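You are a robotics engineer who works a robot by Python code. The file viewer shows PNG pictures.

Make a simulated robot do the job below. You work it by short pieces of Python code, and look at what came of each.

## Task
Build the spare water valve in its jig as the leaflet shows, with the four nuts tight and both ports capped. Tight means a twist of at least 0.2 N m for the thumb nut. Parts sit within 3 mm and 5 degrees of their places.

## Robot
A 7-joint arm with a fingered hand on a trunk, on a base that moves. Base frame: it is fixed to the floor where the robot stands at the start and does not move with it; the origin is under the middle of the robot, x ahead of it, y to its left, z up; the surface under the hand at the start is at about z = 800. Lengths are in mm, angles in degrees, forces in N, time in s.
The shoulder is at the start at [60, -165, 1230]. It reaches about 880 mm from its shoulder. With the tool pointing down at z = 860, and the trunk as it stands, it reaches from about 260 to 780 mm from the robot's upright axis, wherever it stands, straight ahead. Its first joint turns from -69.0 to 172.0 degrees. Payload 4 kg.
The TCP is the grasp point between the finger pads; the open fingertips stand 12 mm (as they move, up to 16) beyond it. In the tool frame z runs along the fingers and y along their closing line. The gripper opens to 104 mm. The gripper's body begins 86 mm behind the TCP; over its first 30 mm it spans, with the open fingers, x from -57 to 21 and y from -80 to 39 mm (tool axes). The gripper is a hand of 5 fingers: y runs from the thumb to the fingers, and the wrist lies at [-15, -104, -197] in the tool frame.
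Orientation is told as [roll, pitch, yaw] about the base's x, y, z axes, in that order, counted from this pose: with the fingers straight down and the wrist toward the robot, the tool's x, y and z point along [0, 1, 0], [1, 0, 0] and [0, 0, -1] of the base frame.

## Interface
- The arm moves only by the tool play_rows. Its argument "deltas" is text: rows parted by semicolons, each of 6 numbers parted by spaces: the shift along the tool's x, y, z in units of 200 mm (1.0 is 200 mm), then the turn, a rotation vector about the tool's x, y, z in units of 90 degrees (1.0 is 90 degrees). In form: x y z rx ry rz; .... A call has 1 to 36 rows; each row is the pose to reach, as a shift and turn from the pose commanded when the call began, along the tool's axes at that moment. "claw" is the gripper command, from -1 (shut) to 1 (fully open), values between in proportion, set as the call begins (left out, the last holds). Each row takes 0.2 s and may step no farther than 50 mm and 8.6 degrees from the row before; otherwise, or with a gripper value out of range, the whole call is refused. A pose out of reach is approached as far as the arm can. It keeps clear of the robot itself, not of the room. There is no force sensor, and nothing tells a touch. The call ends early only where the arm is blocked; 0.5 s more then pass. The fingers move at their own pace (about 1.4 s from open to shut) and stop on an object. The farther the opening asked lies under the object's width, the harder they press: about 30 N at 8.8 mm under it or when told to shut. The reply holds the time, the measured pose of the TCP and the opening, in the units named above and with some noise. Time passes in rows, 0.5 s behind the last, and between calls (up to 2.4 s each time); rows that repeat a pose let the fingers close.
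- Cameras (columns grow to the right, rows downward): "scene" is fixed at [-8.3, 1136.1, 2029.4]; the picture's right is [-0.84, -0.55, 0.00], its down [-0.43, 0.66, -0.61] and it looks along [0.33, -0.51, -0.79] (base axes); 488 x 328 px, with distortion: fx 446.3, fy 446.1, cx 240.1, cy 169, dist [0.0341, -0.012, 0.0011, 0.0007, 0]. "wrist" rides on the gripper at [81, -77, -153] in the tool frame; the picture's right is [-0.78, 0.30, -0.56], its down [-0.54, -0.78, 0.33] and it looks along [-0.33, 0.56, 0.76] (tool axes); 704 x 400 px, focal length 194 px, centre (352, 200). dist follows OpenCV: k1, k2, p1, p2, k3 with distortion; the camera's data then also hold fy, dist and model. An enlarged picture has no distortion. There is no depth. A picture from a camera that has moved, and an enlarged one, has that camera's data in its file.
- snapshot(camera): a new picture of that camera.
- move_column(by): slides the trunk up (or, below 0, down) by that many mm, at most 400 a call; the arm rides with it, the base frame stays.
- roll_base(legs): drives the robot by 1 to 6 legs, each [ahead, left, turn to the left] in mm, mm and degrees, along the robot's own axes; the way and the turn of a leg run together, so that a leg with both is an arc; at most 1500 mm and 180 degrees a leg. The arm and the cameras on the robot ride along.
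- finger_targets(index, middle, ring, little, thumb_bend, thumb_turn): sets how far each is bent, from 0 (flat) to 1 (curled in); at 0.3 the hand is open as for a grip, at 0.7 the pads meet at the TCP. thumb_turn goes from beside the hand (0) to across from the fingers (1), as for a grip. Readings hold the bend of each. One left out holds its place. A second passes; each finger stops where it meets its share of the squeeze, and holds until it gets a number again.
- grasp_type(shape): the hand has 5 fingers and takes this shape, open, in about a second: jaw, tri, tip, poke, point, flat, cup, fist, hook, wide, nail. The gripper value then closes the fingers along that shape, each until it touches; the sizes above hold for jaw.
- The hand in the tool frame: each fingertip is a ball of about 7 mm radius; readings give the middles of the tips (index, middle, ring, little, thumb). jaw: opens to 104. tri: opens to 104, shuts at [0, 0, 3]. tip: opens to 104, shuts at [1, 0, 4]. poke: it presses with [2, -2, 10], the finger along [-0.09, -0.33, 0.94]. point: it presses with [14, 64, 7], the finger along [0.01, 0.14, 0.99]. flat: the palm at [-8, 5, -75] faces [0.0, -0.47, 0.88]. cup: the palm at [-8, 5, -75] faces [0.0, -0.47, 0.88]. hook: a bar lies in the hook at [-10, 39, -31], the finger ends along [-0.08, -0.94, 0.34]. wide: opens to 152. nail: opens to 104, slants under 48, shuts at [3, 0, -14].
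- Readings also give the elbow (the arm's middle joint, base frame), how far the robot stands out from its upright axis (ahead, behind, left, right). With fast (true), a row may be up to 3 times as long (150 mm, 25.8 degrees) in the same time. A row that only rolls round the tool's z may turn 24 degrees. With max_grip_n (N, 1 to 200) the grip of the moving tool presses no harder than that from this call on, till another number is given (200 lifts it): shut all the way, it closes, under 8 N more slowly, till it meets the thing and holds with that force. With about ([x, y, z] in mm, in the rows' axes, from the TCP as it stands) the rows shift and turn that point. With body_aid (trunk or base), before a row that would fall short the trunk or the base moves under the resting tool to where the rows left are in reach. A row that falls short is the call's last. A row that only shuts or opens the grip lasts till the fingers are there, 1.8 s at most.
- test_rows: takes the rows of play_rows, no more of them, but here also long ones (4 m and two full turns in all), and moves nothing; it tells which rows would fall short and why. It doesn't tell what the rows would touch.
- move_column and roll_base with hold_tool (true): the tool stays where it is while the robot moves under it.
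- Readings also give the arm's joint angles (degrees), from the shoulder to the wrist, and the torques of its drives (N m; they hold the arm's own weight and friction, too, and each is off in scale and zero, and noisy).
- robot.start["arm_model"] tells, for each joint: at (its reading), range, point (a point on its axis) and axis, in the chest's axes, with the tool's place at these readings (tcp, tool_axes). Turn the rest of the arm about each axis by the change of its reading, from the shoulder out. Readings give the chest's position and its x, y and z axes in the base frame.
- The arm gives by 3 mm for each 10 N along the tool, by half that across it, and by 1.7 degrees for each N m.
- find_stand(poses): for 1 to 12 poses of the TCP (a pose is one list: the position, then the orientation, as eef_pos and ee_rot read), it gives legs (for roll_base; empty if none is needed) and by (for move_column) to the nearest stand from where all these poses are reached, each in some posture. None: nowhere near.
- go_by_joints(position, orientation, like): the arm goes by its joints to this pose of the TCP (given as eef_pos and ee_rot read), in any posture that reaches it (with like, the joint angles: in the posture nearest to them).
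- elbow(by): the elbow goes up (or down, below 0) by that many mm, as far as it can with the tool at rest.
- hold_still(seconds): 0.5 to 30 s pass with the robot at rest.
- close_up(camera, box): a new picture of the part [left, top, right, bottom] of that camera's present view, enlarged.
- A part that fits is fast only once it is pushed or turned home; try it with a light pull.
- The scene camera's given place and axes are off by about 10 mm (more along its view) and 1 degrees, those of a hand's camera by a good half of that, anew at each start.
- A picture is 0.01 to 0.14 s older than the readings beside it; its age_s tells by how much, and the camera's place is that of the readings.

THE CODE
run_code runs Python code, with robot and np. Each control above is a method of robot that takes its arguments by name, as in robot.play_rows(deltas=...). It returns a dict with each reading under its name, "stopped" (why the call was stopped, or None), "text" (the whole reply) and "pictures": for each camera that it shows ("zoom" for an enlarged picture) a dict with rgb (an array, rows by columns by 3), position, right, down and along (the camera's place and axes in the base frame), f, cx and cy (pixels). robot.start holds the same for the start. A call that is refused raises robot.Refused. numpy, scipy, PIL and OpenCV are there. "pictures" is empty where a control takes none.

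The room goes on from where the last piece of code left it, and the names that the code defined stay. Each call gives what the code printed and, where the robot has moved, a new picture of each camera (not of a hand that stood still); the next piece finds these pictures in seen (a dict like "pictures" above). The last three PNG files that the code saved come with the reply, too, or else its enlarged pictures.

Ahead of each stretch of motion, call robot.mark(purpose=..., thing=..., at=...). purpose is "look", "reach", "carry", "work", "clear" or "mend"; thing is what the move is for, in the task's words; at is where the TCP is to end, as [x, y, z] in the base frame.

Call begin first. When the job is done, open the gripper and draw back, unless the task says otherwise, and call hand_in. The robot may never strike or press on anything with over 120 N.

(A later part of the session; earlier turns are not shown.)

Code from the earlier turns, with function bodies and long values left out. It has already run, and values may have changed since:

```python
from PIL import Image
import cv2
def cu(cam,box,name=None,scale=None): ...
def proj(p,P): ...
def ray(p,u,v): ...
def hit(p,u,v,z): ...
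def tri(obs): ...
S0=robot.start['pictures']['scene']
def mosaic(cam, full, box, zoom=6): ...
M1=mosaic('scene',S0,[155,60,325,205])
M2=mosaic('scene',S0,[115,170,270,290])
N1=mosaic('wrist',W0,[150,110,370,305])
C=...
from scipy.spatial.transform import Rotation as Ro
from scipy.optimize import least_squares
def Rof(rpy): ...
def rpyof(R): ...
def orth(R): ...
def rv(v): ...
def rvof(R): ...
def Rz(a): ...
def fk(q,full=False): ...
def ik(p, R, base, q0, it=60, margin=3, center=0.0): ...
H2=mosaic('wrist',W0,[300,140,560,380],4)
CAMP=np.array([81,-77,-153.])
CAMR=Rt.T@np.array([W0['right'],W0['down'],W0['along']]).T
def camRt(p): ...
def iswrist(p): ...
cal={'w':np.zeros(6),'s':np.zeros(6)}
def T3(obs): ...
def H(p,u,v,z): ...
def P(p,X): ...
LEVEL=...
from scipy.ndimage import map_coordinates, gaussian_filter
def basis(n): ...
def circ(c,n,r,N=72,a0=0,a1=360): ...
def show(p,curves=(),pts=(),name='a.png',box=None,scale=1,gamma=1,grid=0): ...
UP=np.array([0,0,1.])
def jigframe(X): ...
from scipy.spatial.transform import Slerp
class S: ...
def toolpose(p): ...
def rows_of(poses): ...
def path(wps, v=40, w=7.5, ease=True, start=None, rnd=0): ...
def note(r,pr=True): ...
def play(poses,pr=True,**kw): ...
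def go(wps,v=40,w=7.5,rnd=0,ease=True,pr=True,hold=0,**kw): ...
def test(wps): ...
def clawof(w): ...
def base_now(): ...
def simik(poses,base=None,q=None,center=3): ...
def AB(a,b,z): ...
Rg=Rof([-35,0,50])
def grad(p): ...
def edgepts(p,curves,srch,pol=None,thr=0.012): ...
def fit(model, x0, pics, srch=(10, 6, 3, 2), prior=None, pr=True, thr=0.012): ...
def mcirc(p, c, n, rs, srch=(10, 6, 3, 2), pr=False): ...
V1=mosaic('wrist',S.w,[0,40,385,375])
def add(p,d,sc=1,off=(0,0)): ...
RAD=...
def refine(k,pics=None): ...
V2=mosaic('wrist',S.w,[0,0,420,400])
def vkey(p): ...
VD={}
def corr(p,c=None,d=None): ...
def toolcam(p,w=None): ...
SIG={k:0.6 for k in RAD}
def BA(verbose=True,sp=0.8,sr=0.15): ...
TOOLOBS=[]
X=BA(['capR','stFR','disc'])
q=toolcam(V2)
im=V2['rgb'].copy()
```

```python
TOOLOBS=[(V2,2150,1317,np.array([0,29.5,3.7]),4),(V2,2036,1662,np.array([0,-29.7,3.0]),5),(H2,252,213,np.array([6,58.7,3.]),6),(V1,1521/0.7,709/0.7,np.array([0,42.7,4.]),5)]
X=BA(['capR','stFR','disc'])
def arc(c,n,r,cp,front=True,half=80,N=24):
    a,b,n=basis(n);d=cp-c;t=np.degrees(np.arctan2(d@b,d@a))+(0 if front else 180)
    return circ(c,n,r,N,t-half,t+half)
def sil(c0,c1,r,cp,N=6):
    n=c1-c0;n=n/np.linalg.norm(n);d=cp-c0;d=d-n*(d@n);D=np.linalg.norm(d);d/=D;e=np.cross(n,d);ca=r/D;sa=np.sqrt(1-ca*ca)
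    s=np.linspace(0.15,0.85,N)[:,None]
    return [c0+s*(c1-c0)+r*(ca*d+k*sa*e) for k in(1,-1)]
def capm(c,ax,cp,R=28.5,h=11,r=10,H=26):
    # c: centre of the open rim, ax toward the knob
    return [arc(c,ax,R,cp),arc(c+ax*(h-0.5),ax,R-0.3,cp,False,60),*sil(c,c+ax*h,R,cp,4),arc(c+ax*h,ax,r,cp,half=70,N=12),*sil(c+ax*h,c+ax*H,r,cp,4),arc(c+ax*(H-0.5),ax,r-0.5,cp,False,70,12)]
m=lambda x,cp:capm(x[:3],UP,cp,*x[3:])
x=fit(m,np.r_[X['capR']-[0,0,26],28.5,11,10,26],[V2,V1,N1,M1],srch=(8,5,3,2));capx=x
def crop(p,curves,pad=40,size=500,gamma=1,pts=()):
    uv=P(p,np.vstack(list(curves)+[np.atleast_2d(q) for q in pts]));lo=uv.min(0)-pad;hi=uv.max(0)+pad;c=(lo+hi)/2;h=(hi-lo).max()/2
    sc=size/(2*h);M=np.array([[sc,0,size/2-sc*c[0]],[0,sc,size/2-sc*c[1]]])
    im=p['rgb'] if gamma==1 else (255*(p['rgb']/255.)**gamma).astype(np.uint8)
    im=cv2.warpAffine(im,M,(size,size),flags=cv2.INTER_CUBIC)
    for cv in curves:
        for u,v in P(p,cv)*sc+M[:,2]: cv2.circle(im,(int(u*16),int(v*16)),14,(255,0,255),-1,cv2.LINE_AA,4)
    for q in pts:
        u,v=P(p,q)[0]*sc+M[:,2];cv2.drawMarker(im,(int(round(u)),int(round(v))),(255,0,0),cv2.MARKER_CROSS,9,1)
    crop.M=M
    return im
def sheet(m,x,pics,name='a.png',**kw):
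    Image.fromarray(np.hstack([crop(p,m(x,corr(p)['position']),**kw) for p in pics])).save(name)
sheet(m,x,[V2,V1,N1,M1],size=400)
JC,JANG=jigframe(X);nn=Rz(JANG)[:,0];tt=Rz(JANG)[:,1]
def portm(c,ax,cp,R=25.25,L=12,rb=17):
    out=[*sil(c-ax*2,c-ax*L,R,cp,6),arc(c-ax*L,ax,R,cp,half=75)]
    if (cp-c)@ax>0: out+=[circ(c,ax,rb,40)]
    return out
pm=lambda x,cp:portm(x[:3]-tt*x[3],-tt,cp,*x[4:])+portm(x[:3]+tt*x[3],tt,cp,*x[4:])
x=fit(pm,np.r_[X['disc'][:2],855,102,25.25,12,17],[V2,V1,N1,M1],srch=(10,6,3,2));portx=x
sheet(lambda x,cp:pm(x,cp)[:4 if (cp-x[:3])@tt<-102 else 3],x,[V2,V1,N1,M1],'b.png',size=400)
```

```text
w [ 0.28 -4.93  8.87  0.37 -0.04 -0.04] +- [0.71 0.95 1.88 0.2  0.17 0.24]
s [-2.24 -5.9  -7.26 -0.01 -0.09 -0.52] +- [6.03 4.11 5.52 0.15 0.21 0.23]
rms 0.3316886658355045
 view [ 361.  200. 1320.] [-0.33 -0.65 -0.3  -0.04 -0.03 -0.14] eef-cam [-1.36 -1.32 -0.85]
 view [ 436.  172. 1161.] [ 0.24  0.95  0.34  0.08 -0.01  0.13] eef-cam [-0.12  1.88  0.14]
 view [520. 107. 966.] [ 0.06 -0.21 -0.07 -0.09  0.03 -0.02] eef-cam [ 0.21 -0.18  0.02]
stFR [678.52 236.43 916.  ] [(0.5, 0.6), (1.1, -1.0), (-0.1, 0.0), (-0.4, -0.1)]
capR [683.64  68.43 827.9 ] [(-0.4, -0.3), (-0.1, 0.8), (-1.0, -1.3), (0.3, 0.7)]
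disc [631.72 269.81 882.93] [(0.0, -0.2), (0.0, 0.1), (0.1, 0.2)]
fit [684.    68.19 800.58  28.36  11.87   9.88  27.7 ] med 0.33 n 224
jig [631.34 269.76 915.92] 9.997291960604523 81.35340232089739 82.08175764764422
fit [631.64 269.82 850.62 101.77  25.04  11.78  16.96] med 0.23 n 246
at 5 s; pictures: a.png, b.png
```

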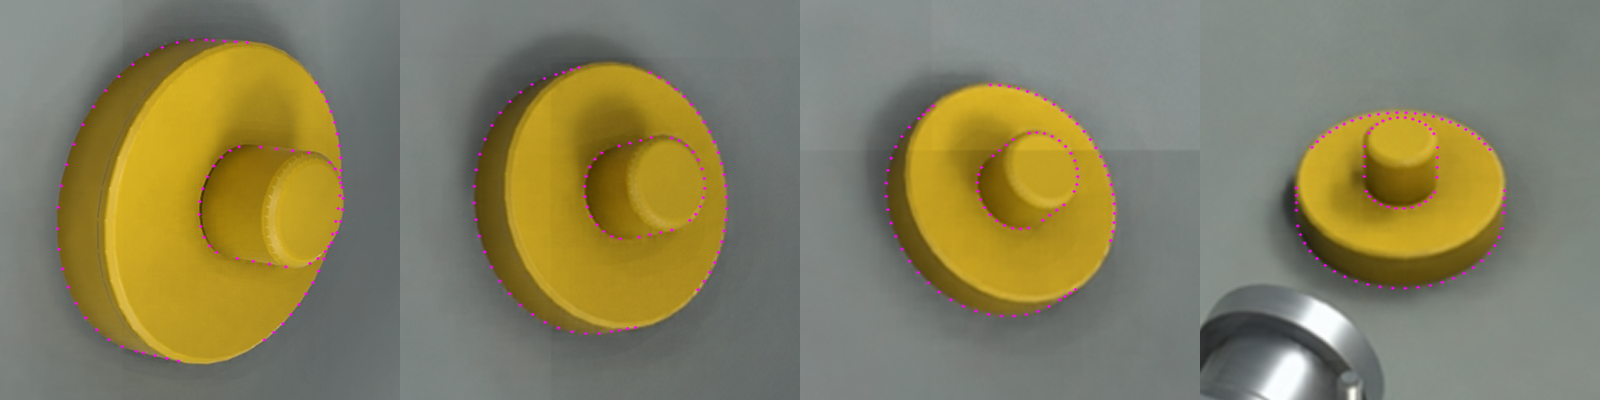

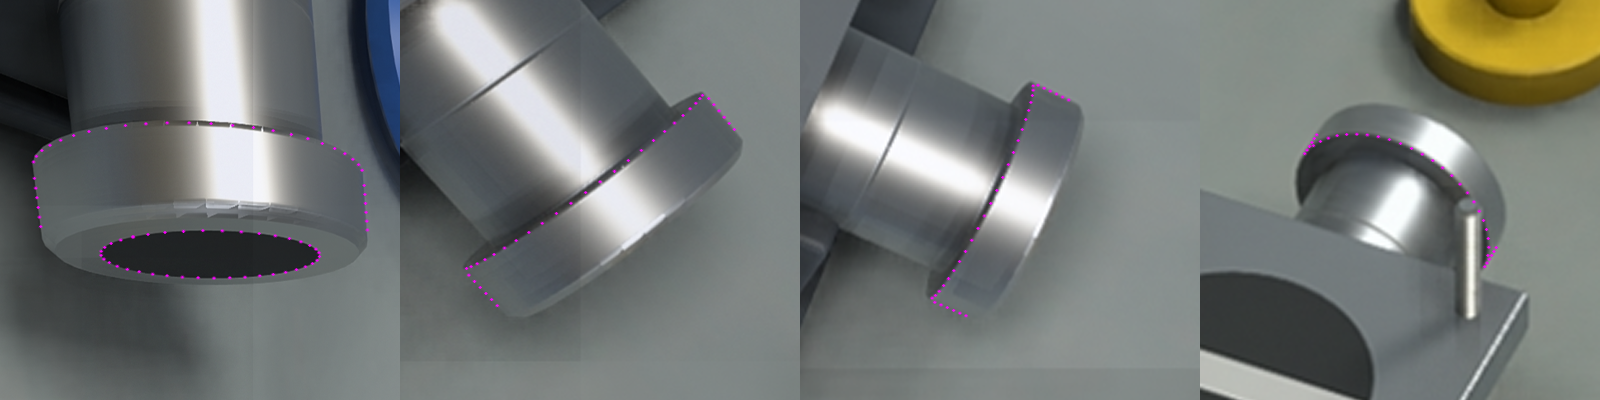

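```python
def vpose(p):
    tp,R=toolpose(p);d=VD.get(vkey(p),np.zeros(6));return tp+d[:3],rv(d[3:])@R
def sync(p=None):
    S.p,S.R=vpose(p if p is not None else S.w)
PIN=np.array([0,0,3.7]);ZT=800.5
sync()
g=np.r_[capx[:2],ZT+20.5]
r=go([(g-Rg@PIN,Rg)],v=25)
def wm(box=(215,130,450,330),z=6):
    V=mosaic('wrist',S.w,box,z);V['st']=len(S.log)-1;return V
V3=wm()
cm=lambda x,cp:capm(x[:3],UP,cp,*capx[3:])
x=fit(cm,capx[:3],[V3],prior=[5,5,0.3]);print('cap rel pinch (tool)',S.mR.T@(x+[0,0,20.5]-S.mp))
show(V3,cm(x,corr(V3)['position']),scale=0.7,gamma=0.8)
```

```text
t 7.0 stop None pos [684.9, 68.9, 823.4] rot [-34.8, 0.0, 49.9] w 43.6 | cam-pose [687.1   69.54 823.94] [-34.75  -0.07  49.8 ] | err [ 4.72 -0.01 -0.09] [ 0.22  0.15 -0.2 ]
   q [76.7, 6.9, -113.0, 65.9, 28.7, -42.6, 38.7] tq [22.24, -1.17, 4.88, -0.46, -0.41, 0.38, 0.04] tips [0.0, 29.0, 3.7] [-8.9, -4.8, -46.7] [-0.1, -30.2, 2.9]
fit [684.81  69.69 802.42] med 0.15 n 59
cap rel pinch (tool) [ 2.1  -1.37 -0.21]
at 7 s; pictures: scene, wrist, a.png
```

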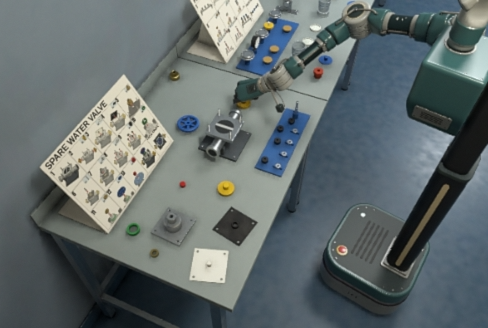

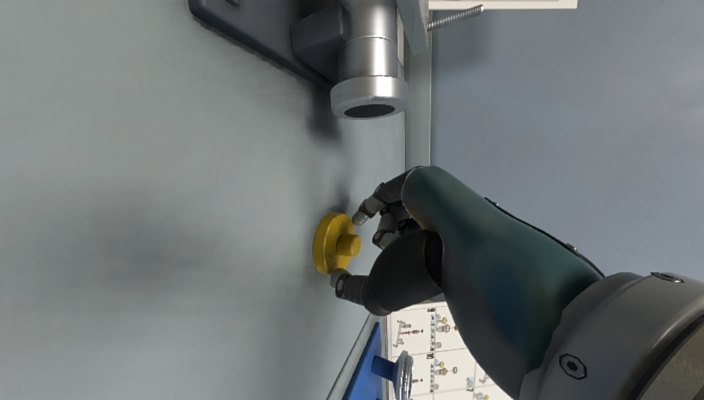

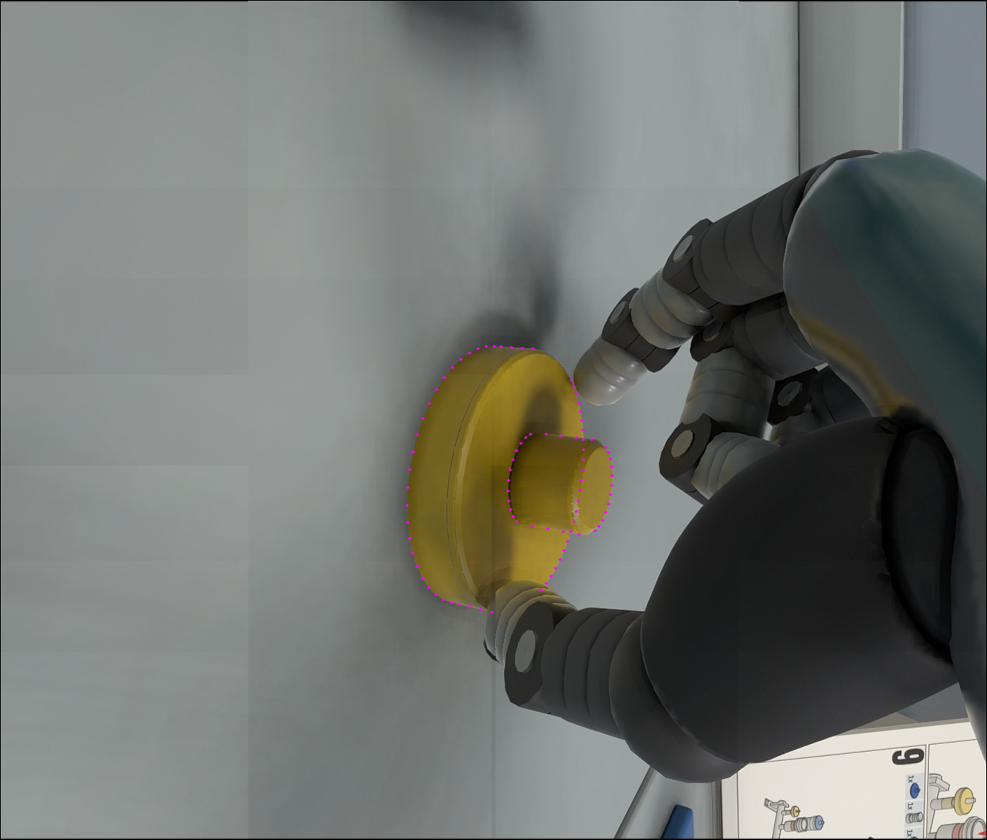

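```python
print(V3['position'],S.w['position'],seen['wrist']['position'],robot.snapshot(camera='wrist')['pictures']['wrist']['position'],S.w['age_s'],seen['wrist']['age_s'])
for l in S.log:
    r=l[0];Rt=Rof(r['ee_rot']);Rc=camRt(l[1])[0]
    pf,Rf=fk(r['joint angles']);Ax=orth(np.array(r['chest axes']).T)
    print(Rt.T@(l[1]['position']-r['eef_pos']),rvof(Rt.T@Rc@CAMR.T),'fk-eef',Ax@pf+r['chest position']-r['eef_pos'],r['chest position'],r['robot x, y, heading'],r['chest axes'][2])
```

```text
[519.9 109.9 903.4] [519.9 109.9 903.4] [519.9 109.9 903.4] [519.9 109.9 903.4] 0.017 0.017
[  82.24  -75.47 -153.98] [0.06 0.04 0.01] fk-eef [-2.71  1.79  1.92] [3.8, -1.0, 1230.4] [-0.7, -0.5, -0.1] [0.0026, -0.0008, 1.0]
[  79.92  -76.96 -152.43] [ 0.07 -0.07  0.32] fk-eef [-2.47  0.66  2.47] [4.2, -1.2, 1230.4] [-0.7, -0.5, -0.1] [0.003, -0.001, 1.0]
[  80.72  -76.46 -153.69] [0.1  0.28 0.18] fk-eef [-3.35  2.17  2.11] [3.8, -0.5, 1231.8] [-0.7, -0.5, -0.1] [0.0034, -0.0011, 1.0]
[  79.67  -74.92 -152.79] [-0.    0.05  0.12] fk-eef [-1.73 -0.14  0.1 ] [4.5, -1.4, 1229.2] [-0.7, -0.5, -0.1] [0.0033, -0.001, 1.0]
at 7 s; pictures: none, as the robot has not moved
```

```python
sync()
tg=x+[0,0,20.3]-S.R@PIN
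go([(tg,None)],pr=False)
r=play([(S.p,S.R)],claw=-1)
V4=wm((280,160,420,310))
x4=fit(cm,x,[V4],prior=[5,5,3]);print('cap rel tool',S.mR.T@(x4+[0,0,20.5]-S.mp))
show(V4,cm(x4,corr(V4)['position']),scale=0.8,gamma=0.8)
```

```text
t 9.3 stop None pos [680.9, 70.4, 825.8] rot [-34.9, 0.0, 50.0] w 15.1 | cam-pose [681.73  71.59 824.72] [-34.71  -0.05  49.78] | err [-1.46  0.54 -1.04] [ 0.    0.04 -0.02]
   q [76.9, 7.1, -112.8, 67.0, 28.3, -43.4, 39.0] tq [21.43, -1.27, 4.86, -0.98, -0.45, 0.29, 0.06] tips [1.0, 11.1, 4.4] [-9.4, -4.2, -49.2] [0.4, -15.8, 2.9]
fit [685.17  69.99 801.82] med 0.11 n 17
cap rel tool [-1.64  0.99  4.06]
at 9 s; pictures: scene, wrist, a.png
```

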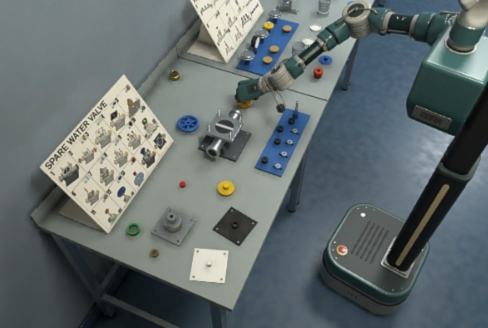

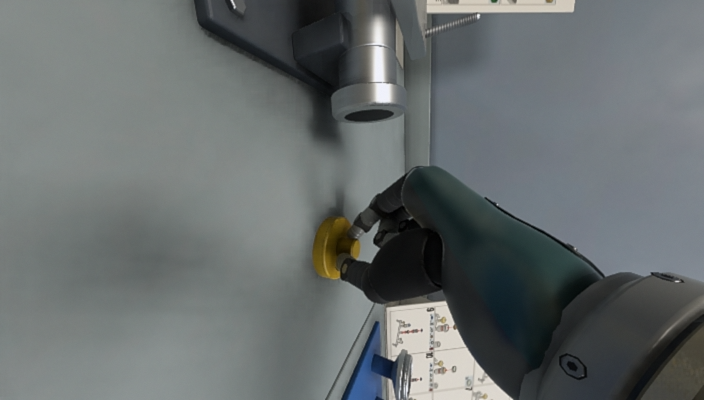

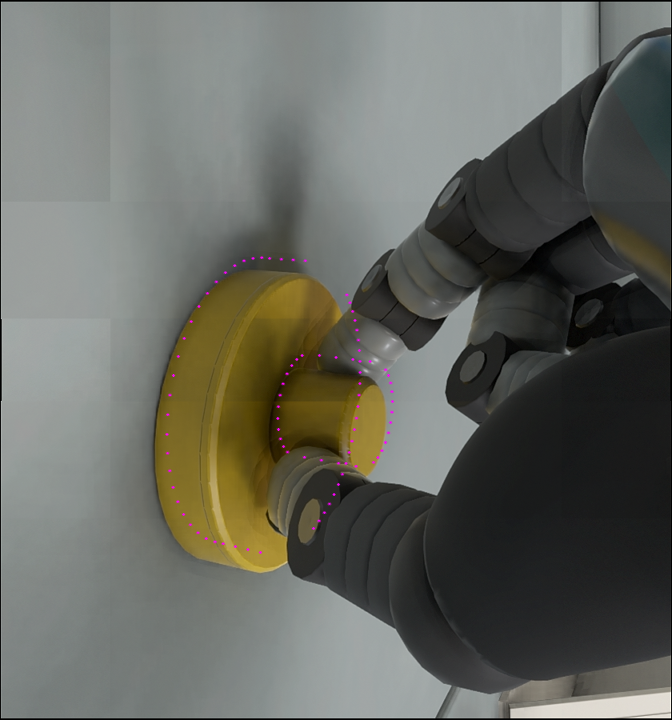

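```python
def tc(p):
    q=toolcam(p)
    return q
def tilt(ax,a,b):
    e1,e2,n=basis(ax);v=n+np.radians(a)*e1+np.radians(b)*e2;return v/np.linalg.norm(v)
ax0=Rg.T@UP
def capfit(V,c0,ax0,srch=(24,14,8,4,2),prior=(5,5,5,4,4)):
    m=lambda x,cp:capm(x[:3],tilt(ax0,x[3],x[4]),cp,*capx[3:])
    T=tc(V);x=fit(m,np.r_[c0,0,0],[T],srch=srch,prior=prior)
    return x[:3],tilt(ax0,x[3],x[4]),crop(T,m(x,T['position']),gamma=0.8)
c_,a_,im=capfit(V4,np.array([0.5,-2.3,3.7])-20.5*ax0,ax0);print(c_,a_,ax0,c_+20.5*a_)
PORTR=portx[:3]-tt*portx[3];PORTL=portx[:3]+tt*portx[3]
robot.mark(purpose='carry',thing='right port cap',at=(PORTR-tt*14).round().tolist())
def align(a,b):
    v=np.cross(a,b);s=np.linalg.norm(v)
    return np.eye(3) if s<1e-9 else rv(v/s*np.degrees(np.arctan2(s,a@b)))
Rp=Rof([55,0,10]);Rp=align(Rp@a_,-tt)@Rp
pp=PORTR-tt*15-Rp@c_
R1=Slerp([0,1],Ro.from_matrix([S.R,Rp]))
go([(S.p+[0,0,22],R1(0.06).as_matrix()),(pp-tt*25+[0,0,8],R1(0.8).as_matrix()),(pp,Rp)],v=25,rnd=1)
V5=wm((230,100,420,320))
c_,a_,im2=capfit(V5,c_,a_);print(c_,a_,c_+20.5*a_)
Image.fromarray(np.hstack([im,im2])).save('b.png')
show(V5,portm(PORTR,-tt,corr(V5)['position']),scale=0.7,gamma=0.8)
```

```text
fit [11.1  -3.04 19.93  0.19  0.3 ] med 0.16 n 52
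[11.1  -3.04 19.93] [-0.57  0.   -0.82] [-0.57 -0.   -0.82] [-0.57 -2.97  3.07]
t 12.8 stop None pos [656.6, 133.4, 851.7] rot [55.0, 0.0, 9.9] w 11.6 | cam-pose [656.92 134.56 851.49] [55.12  0.12  9.97] | err [-1.86  1.6  -1.35] [-0.2   0.08  0.16]
   q [55.3, 15.9, -75.4, 57.2, 106.7, -19.8, 13.7] tq [21.59, -0.62, 4.42, 3.43, 0.1, 0.91, 0.02] tips [0.9, 12.0, 4.1] [-8.8, -2.0, -58.6] [0.5, -15.1, 2.1]
fit [10.74 -3.46 20.    2.77  0.99] med 0.24 n 50
[10.74 -3.46 20.  ] [-0.55  0.05 -0.83] [-0.62 -2.4   2.96]
at 13 s; pictures: scene, wrist, b.png, a.png
```

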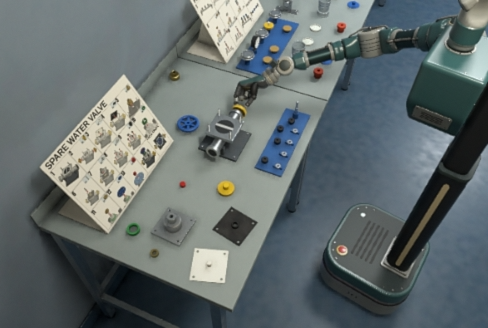

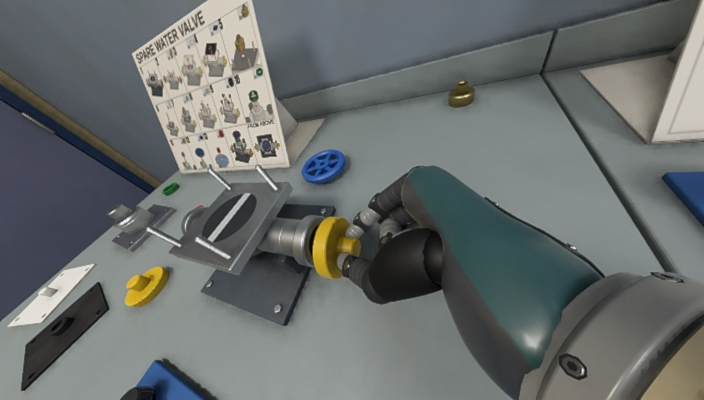

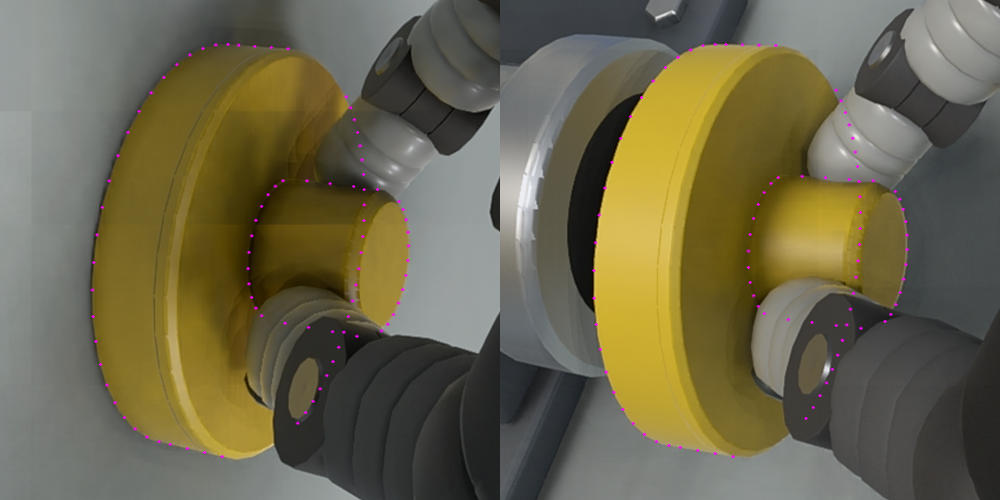

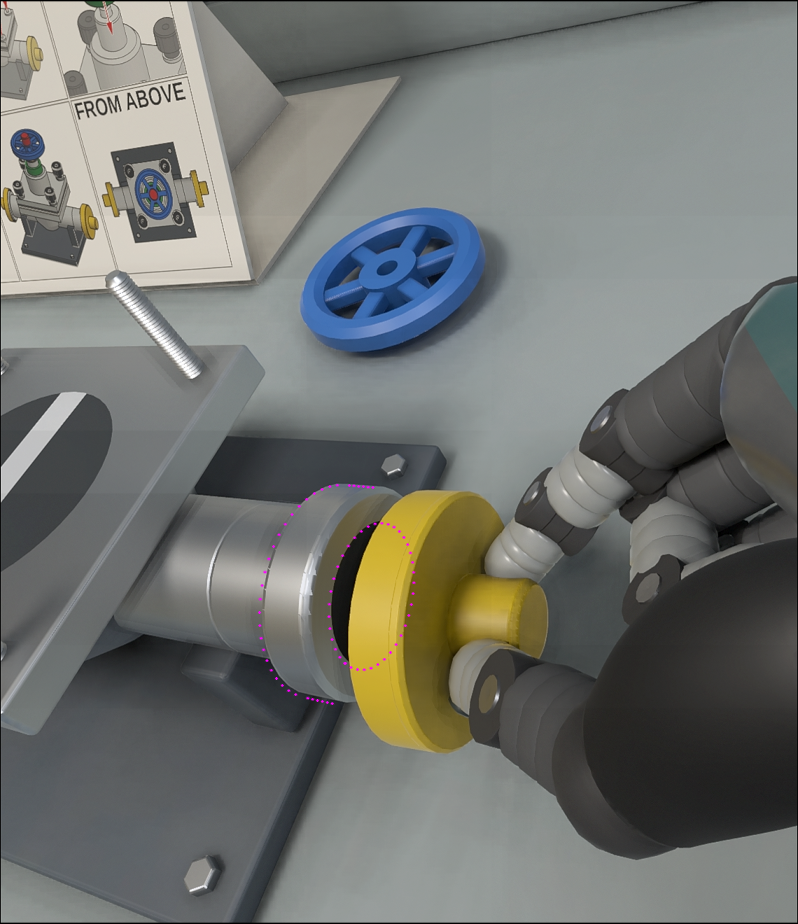

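```python
V5b=mosaic('wrist',S.w,[0,70,490,340]);V5b['st']=len(S.log)-1
show(V5b,pts=[X[k] for k in X],scale=0.6,gamma=0.85)
def sm(c,half=30):
    u,v=P(S0,c)[0];return mosaic('scene',S0,[u-40.6,v-27.3,u+40.7,v+27.3]) if half<=30 else mosaic('scene',S0,[u-half,v-half,u+half,v+half])
A5=sm(PORTR);show(A5,name='b.png',scale=2)
```

```text
at 13 s; pictures: a.png, b.png
```

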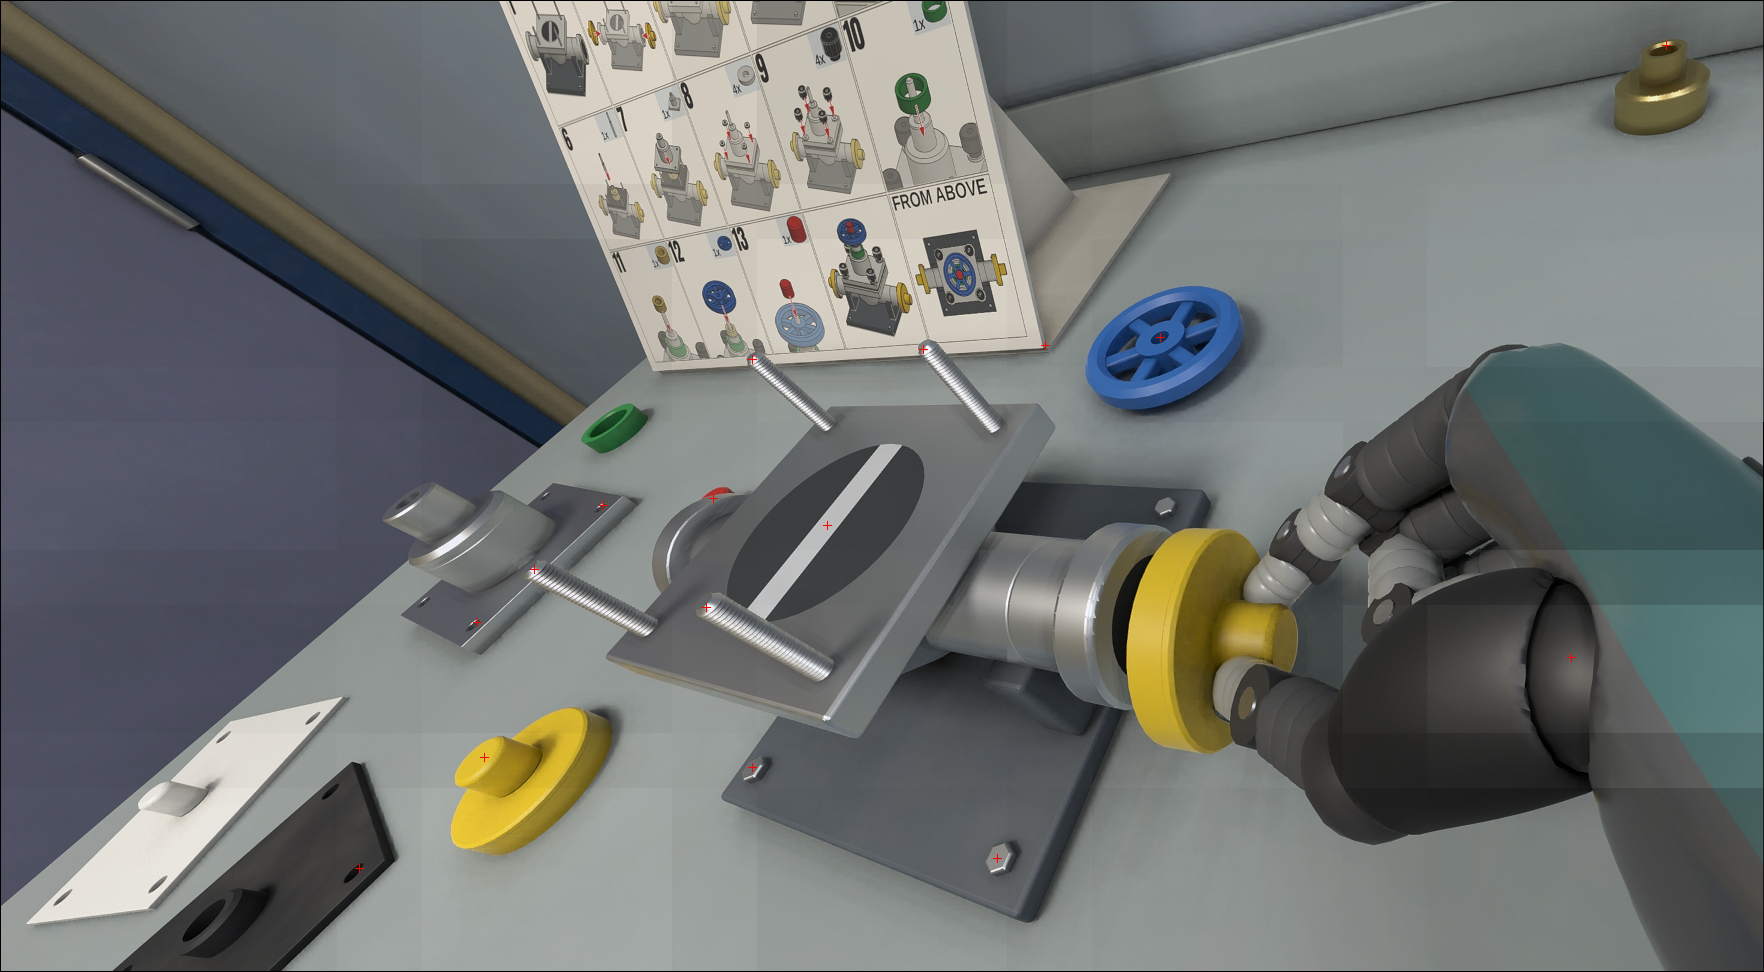

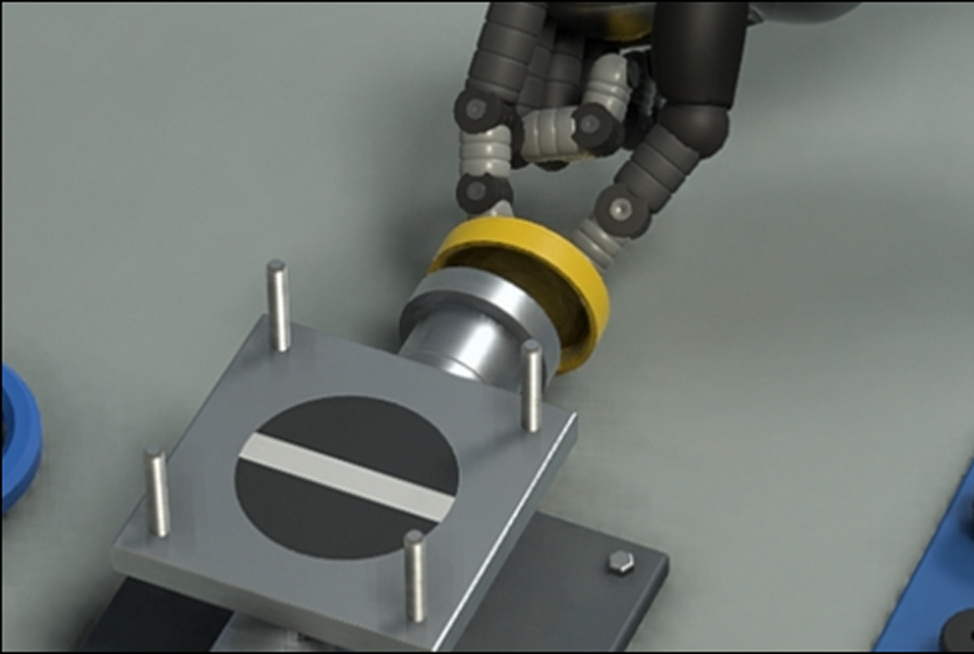

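```python
add(V5b,dict(stFL=(753,358),stFR=(927,346),stNL=(535,570),stNR=(708,605),disc=(828,525),bNL=(754,768),bNR=(998,858),bFR=(1163,505),wheel=(1160,338),brass=(1664,48),capL=(482,759),blk1=(353,873),bl4=(330,792),bon1=(601,508),bon2=(474,625),bo3=(423,602),bo4=(545,495),wh1=(313,718),wh4=(224,736),wh3=(63,898),wh2=(157,884),leaf=(1044,347)),0.6)
add(M2,dict(bl4=(611,350),bo3=(376,426),bo4=(242,362),wh1=(496,488),wh2=(657,501),wh3=(638,653),wh4=(471,638)))
add(V1,dict(bFR=(1132,499)),0.7);add(N1,dict(bFR=(804,329)))
LEVEL=[['stFR','stNR','stNL','stFL'],['w1','w2','w3','w4'],['n1','n2','n3','n4'],['capR','capL'],['bNL','bNR','bFR'],['trNL','trNR','trFR','trFL'],['bon1','bon2','bo3','bo4'],['wh1','wh2','wh3','wh4'],['blk1','bl4']]
refine('disc',[V5b]);refine('wheel',[V5b])
X=BA(['disc','brass','wh1','wh2','wh3','wh4','bon1','capL'])
JC,JANG=jigframe(X);nn=Rz(JANG)[:,0];tt=Rz(JANG)[:,1]
portx=fit(pm,portx,[V2,V1,N1,M1,V5b],srch=(6,3,2));PORTR=portx[:3]-tt*portx[3];PORTL=portx[:3]+tt*portx[3]
def capm2(c,ax,cp):
    R,h,r,H=capx[3:]
    if (cp-c)@ax>0: return capm(c,ax,cp,R,h,r,H)
    return [arc(c,ax,R,cp,half=100,N=30),arc(c+ax*(h-0.7),ax,R-0.2,cp,half=75),*sil(c,c+ax*h,R,cp,4)]
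def capworld(V,A,c_,a_):
    p,R=vpose(V);c0=p+R@c_;a0=R@a_
    m=lambda x,cp:capm2(x[:3],tilt(a0,x[3],x[4]),cp)
    x=fit(m,np.r_[c0,0,0],[V,A],srch=(5,3,2),prior=(3,3,3,3,3));sheet(m,x,[V,A],'a.png')
    c=x[:3];a=tilt(a0,x[3],x[4]);return c,a,R.T@(c-p),R.T@a
Bj=np.array([nn,tt,UP])
c,a,c_,a_=capworld(V5,A5,c_,a_);print('cap-port (n,t,z)',Bj@(c-PORTR),Bj@a,c_,a_)
```

```text
disc 3 -2.3 -0.4 [32.98] 0.25 | 
wheel 4 -1.2 -1.3 [4.74] 0.06 | 
w [ 0.04 -4.19  9.32  0.56  0.01 -0.07] +- [0.54 0.55 1.08 0.12 0.12 0.14]
s [ 2.46 -5.33 -7.39  0.   -0.26 -0.62] +- [3.93 3.58 4.58 0.13 0.14 0.13]
rms 0.3769796785077287
 view [ 361.  200. 1320.] [-0.39 -0.73 -0.32 -0.05  0.05 -0.11] eef-cam [-1.36 -1.32 -0.85]
 view [ 436.  172. 1161.] [0.31 1.05 0.39 0.05 0.04 0.12] eef-cam [-0.12  1.88  0.14]
 view [520. 107. 966.] [ 0.36 -0.1  -0.31 -0.01  0.04 -0.02] eef-cam [ 0.21 -0.18  0.02]
 view [ 595.   43. 1006.] [-0.27 -0.09  0.21 -0.03 -0.06 -0.08] eef-cam [-0.32 -1.16  0.21]
brass [1007.01   98.54  831.89] [(-0.5, -0.1), (0.1, 0.1), (-0.4, 0.9), (-0.3, -0.3)]
capL [507.53 443.19 827.3 ] [(-0.9, -0.1), (0.0, 0.0), (0.0, 0.4)]
bon1 [607.46 618.18 810.5 ] [(-0.0, -0.1), (0.4, -0.0), (-1.1, -0.6)]
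disc [631.79 269.87 882.85] [(-0.1, -0.3), (0.3, -0.0), (0.2, 0.3), (0.1, -0.1)]
wh1 [445.43 680.96 803.87] [(-0.3, -0.5), (0.3, -0.2)]
wh4 [406.4  752.93 803.98] [(0.2, 0.1), (0.1, 0.1)]
wh3 [333.85 713.37 803.9 ] [(-0.2, -0.4), (0.5, -0.1)]
wh2 [373.19 641.63 804.05] [(0.4, 0.4), (-0.1, 0.4)]
jig [631.77 269.93 915.48] 10.242807242255926 81.84331410680112 82.11973245323833
fit [631.87 269.88 850.48 101.96  25.06  12.01  17.1 ] med 0.28 n 268
fit [649.82 156.7  848.04   0.47  -0.49] med 0.28 n 101
cap-port (n,t,z) [ -2.46 -12.61  -2.44] [ 0.04 -1.    0.03] [10.2  -2.9  21.02] [-0.55  0.04 -0.84]
at 13 s; pictures: a.png
```

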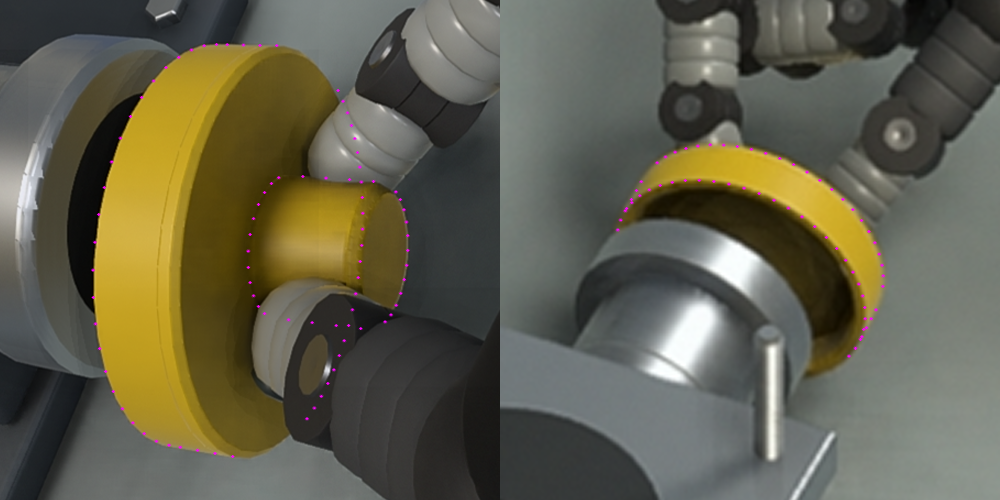

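```python
def locate(V,model,srch=(14,8,4,2),prior=(1.2,1.2,1.2,.15,.15,.15),pr=True,extra=[]):
    # model(cp)->world curves ; fits this view's pose error
    k=vkey(V);d=VD.get(k,np.zeros(6)).copy();Vs=[V]+extra
    for s in srch:
        VD[k]=d;cv=model(corr(V)['position']);E=[edgepts(v,cv,s) for v in Vs]
        def res(y):
            r=[]
            for v,e in zip(Vs,E):
                q=corr(v,None,y);r+=[(((proj(q,c)-tg)*nr).sum(1))[ok] for c,(tg,nr,ok) in zip(cv,e)]
            return np.concatenate(r+[y/np.array(prior)])
        o=least_squares(res,d,loss='soft_l1' if s>4 else 'cauchy',f_scale=max(0.5,s/5));d=o.x
    VD[k]=d
    if pr: print('locate',d,'med',np.median(np.abs(o.fun)).round(2),'n',len(o.fun))
def studs(cp,z0=884,z1=913,which=range(4)):
    out=[]
    for i in which: out+=sil(np.r_[ST[i][:2],z0],np.r_[ST[i][:2],z1],3.0,cp,8)
    return out
def mkst(): 
    global ST
    ST=[np.r_[X['disc'][:2],915.5]+41*(a*nn+b*tt) for a,b in((1,-1),(-1,-1),(-1,1),(1,1))]
mkst()
jig0=lambda cp:[circ(X['disc'],UP,33,60)]+studs(cp)+portm(PORTR,-tt,cp)[:3]+portm(PORTL,tt,cp)[:3]
sync(V5)
Rp=align(S.R@a_,-tt)@S.R
r=go([(PORTR-tt*1.5-Rp@c_,Rp)],v=6)
V6=wm((130,140,400,320));locate(V6,jig0);A6=sm(PORTR)
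c,a,c_,a_=capworld(V6,A6,c_,a_);print('cap-port (n,t,z)',Bj@(c-PORTR),Bj@a,c_,a_)
```

```text
t 14.7 stop None pos [655.3, 144.6, 853.3] rot [56.8, -0.3, 8.0] w 11.6 | cam-pose [655.03 145.44 853.14] [56.97 -0.12  8.07] | err [-1.25 -0.06 -0.31] [ 0.22 -0.2   0.3 ]
   q [54.9, 15.2, -76.3, 57.9, 105.6, -16.5, 17.0] tq [21.48, -0.86, 4.39, 3.57, 0.06, 0.97, 0.04] tips [0.9, 12.0, 4.1] [-8.8, -2.0, -58.6] [3.2, -14.2, 2.9]
locate [ 0.7  -0.06  0.32 -0.08 -0.13 -0.2 ] med 0.38 n 132
fit [650.99 169.37 850.88   4.93   1.38] med 0.22 n 71
cap-port (n,t,z) [ 0.94 -0.35  0.4 ] [-0.08 -1.   -0.03] [11.19 -1.42 21.86] [-0.57 -0.04 -0.82]
at 15 s; pictures: scene, wrist, a.png
```

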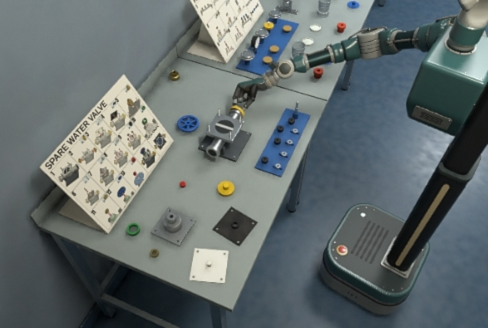

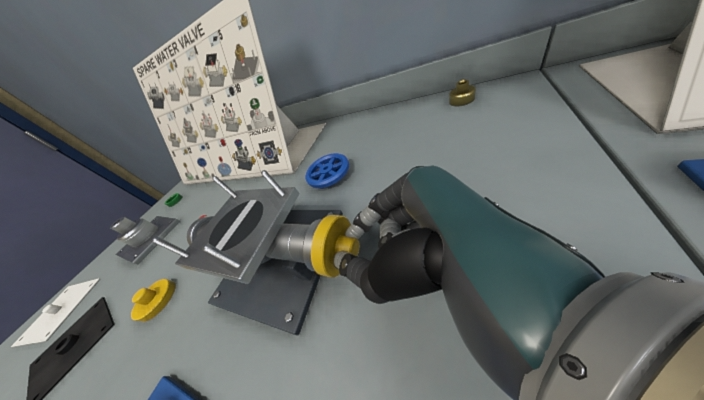

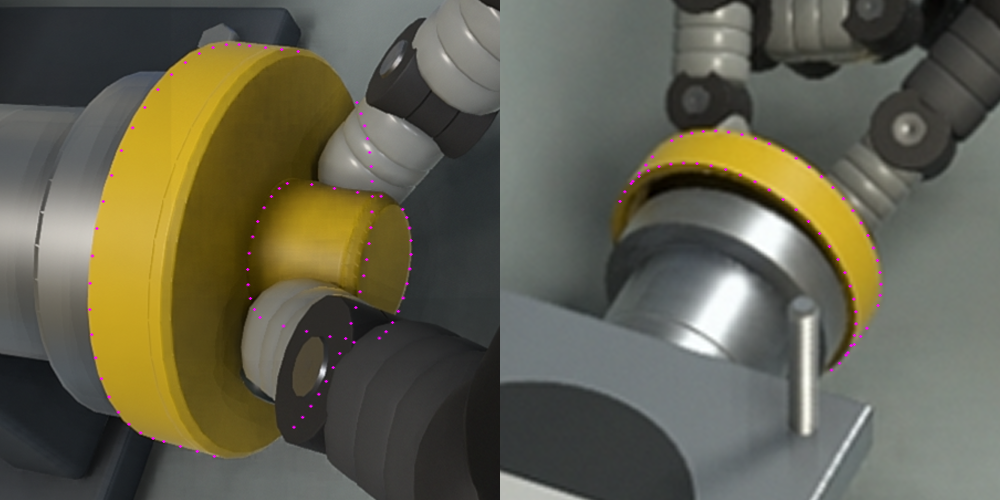

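```python
def capworld(V,A,c_,a_,srch=(16,10,6,3,2)):
    p,R=vpose(V);c0=p+R@c_;a0=R@a_
    m=lambda x,cp:capm2(x[:3],tilt(a0,x[3],x[4]),cp)
    x=fit(m,np.r_[c0,0,0],[V],srch=srch,prior=(4,4,4,6,6))
    x=fit(m,x,[V,A],srch=(4,3,2),prior=(3,3,3,3,3));sheet(m,x,[V,A],'a.png')
    c=x[:3];a=tilt(a0,x[3],x[4]);return c,a,R.T@(c-p),R.T@a
c,a,c_,a_=capworld(V6,A6,c_,a_);print('cap-port (n,t,z)',Bj@(c-PORTR),Bj@a,c_,a_)
print(S.r['fingertips'],S.r['bend'])
```

```text
fit [650.59 168.93 852.41  -1.01   0.48] med 0.14 n 49
fit [651.09 169.76 851.39  -0.69   0.2 ] med 0.21 n 99
cap-port (n,t,z) [1.11 0.01 0.92] [-0.07 -1.   -0.03] [11.82 -1.27 21.89] [-0.57 -0.03 -0.82]
[[0.9, 12.0, 4.1], [-8.8, -2.0, -58.6], [-24.5, -4.1, -66.2], [-37.2, -5.9, -71.1], [3.2, -14.2, 2.9]] [0.66, 1.0, 1.0, 1.0, 0.63, 1.0]
at 15 s; pictures: a.png
```

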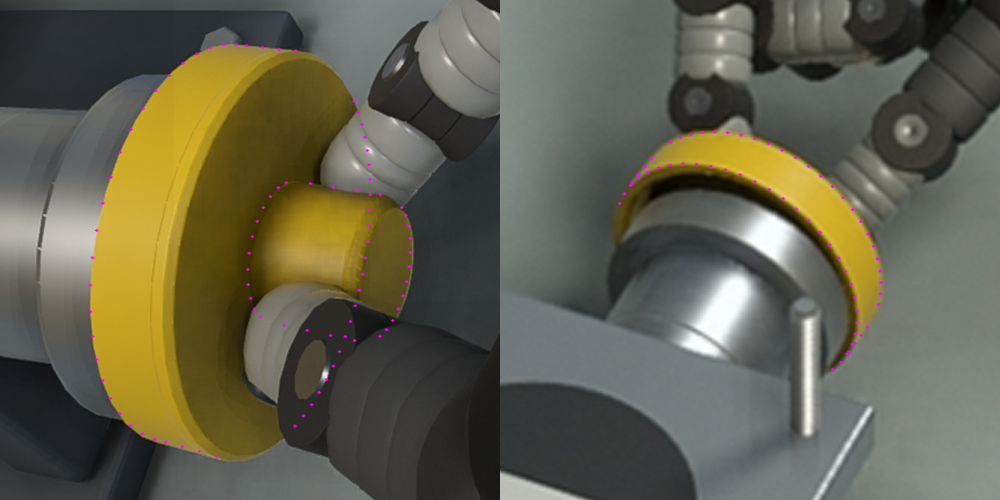

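```python
robot.mark(purpose='work',thing='right port cap',at=(PORTR-tt*11).round().tolist())
sync(V6)
Rp=align(S.R@a_,-tt)@S.R
r=go([(PORTR+tt*1.5-Rp@c_,Rp),(PORTR+tt*11-Rp@c_,Rp)],v=3,w=3)
V7=wm((130,140,400,320));locate(V7,jig0);A7=sm(PORTR)
c,a,c2_,a2_=capworld(V7,A7,c_,a_);print('cap-port (n,t,z)',Bj@(c-PORTR),Bj@a,c2_,a2_)
print('deflection',Bj@(vpose(V7)[0]-S.p))
```

```text
t 16.5 stop None pos [654.2, 155.1, 852.9] rot [55.2, -0.2, 12.1] w 11.6 | cam-pose [655.22 155.37 853.34] [55.19 -0.07 11.98] | err [ 0.81 -1.08  0.08] [-0.06  0.17 -0.02]
   q [55.0, 12.5, -73.3, 54.1, 107.1, -22.1, 10.7] tq [20.21, -3.25, 3.55, 4.07, 0.12, 0.5, -0.02] tips [0.9, 12.0, 4.1] [-8.8, -2.0, -58.6] [1.8, -14.5, 1.9]
locate [-0.78 -0.54  0.46  0.04 -0.05 -0.14] med 0.34 n 122
fit [647.93 177.72 851.62  -0.3    0.28] med 0.15 n 51
fit [648.28 178.4  850.88   0.04   0.27] med 0.23 n 99
cap-port (n,t,z) [-0.11  9.02  0.4 ] [-0. -1. -0.] [11.48 -1.2  21.66] [-0.57 -0.03 -0.82]
deflection [-0.25 -1.6   0.54]
at 16 s; pictures: scene, wrist, a.png
```

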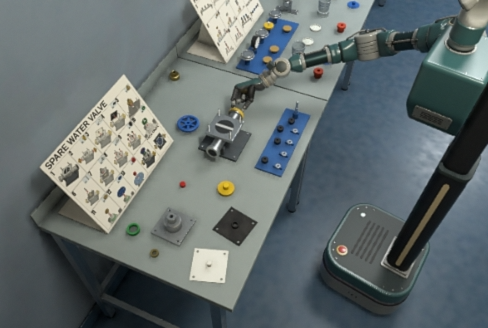

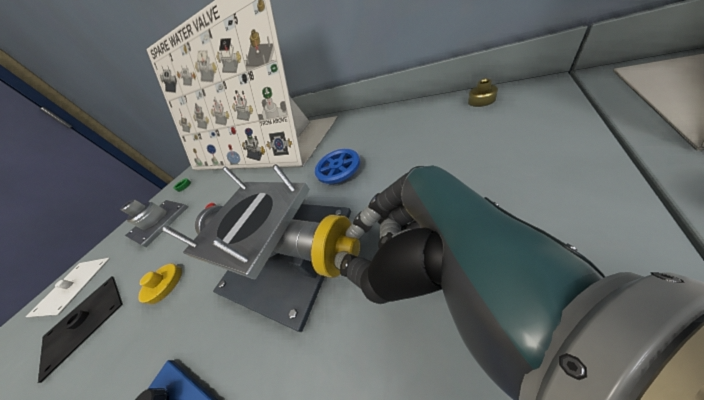

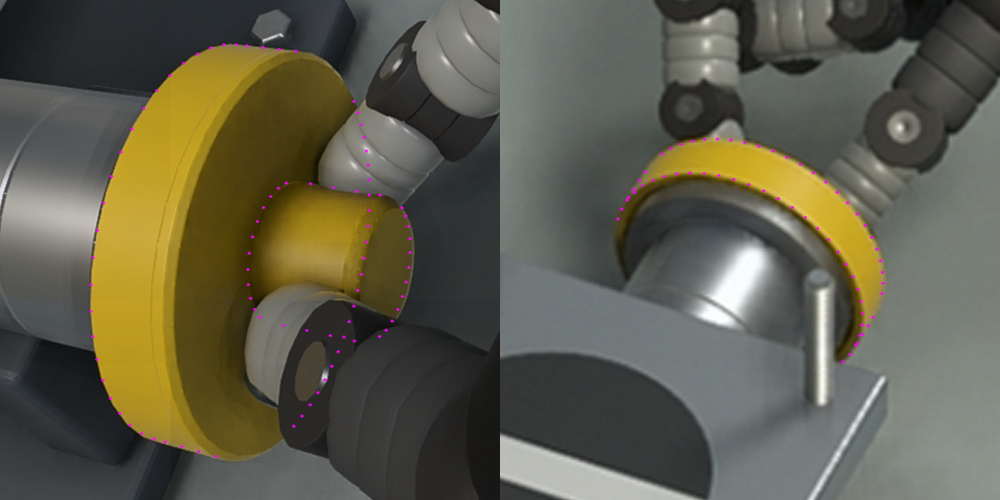

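```python
def force(r,r0,pt=np.zeros(3),full=False):
    q=np.array(r['joint angles']);pp,RR,pts,axs=fk(q,True);pp=pp+RR@pt
    Jv=np.cross(axs,pp-pts)/1000;d=np.array(r['joint torques'])-np.array(r0['joint torques'])
    w=1/np.array([1,1,.5,.5,.15,.15,.08]);Ax=orth(np.array(r['chest axes']).T)
    if full:
        f=np.linalg.lstsq(np.c_[Jv,axs]*w[:,None],d*w,rcond=None)[0];return Ax@f[:3],Ax@f[3:]
    return Ax@np.linalg.lstsq(Jv*w[:,None],d*w,rcond=None)[0]
rfree=S.log[-2][0]
print('F',Bj@force(S.r,rfree))
r=go([(S.p+tt*5,None)],v=2)
print('F',Bj@force(S.r,rfree))
V8=wm((130,140,400,320));locate(V8,jig0,prior=(2,2,2,.3,.3,.3));A8=sm(PORTR)
c,a,c2_,a2_=capworld(V8,A8,c2_,a2_);print('cap-port (n,t,z)',Bj@(c-PORTR),Bj@a,c2_,a2_)
print('deflection',Bj@(vpose(V8)[0]-S.p))
```

```text
F [-0.57  2.9  -1.68]
t 17.3 stop None pos [654.1, 155.4, 853.0] rot [55.1, -0.2, 11.7] w 11.5 | cam-pose [653.06 155.7  854.21] [55.31  0.   11.74] | err [-0.46 -5.67  0.95] [ 0.04  0.26 -0.26]
   q [55.1, 12.3, -73.6, 54.1, 106.6, -21.8, 11.4] tq [18.4, -6.27, 2.48, 5.71, 0.19, 0.0, -0.05] tips [0.9, 12.0, 4.1] [-8.8, -2.0, -58.6] [1.8, -14.5, 1.9]
F [-0.96  7.64 -3.54]
locate [ 1.   -0.92  0.02 -0.14 -0.25 -0.2 ] med 0.32 n 116
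fit [647.72 177.31 851.98  -0.43  -0.03] med 0.13 n 56
fit [648.35 178.07 850.83   0.27  -0.63] med 0.19 n 99
cap-port (n,t,z) [-0.11  8.68  0.35] [-0.01 -1.    0.01] [10.91 -0.95 21.6 ] [-0.56 -0.04 -0.82]
deflection [-0.65 -6.58  0.97]
at 17 s; pictures: scene, wrist, a.png
```

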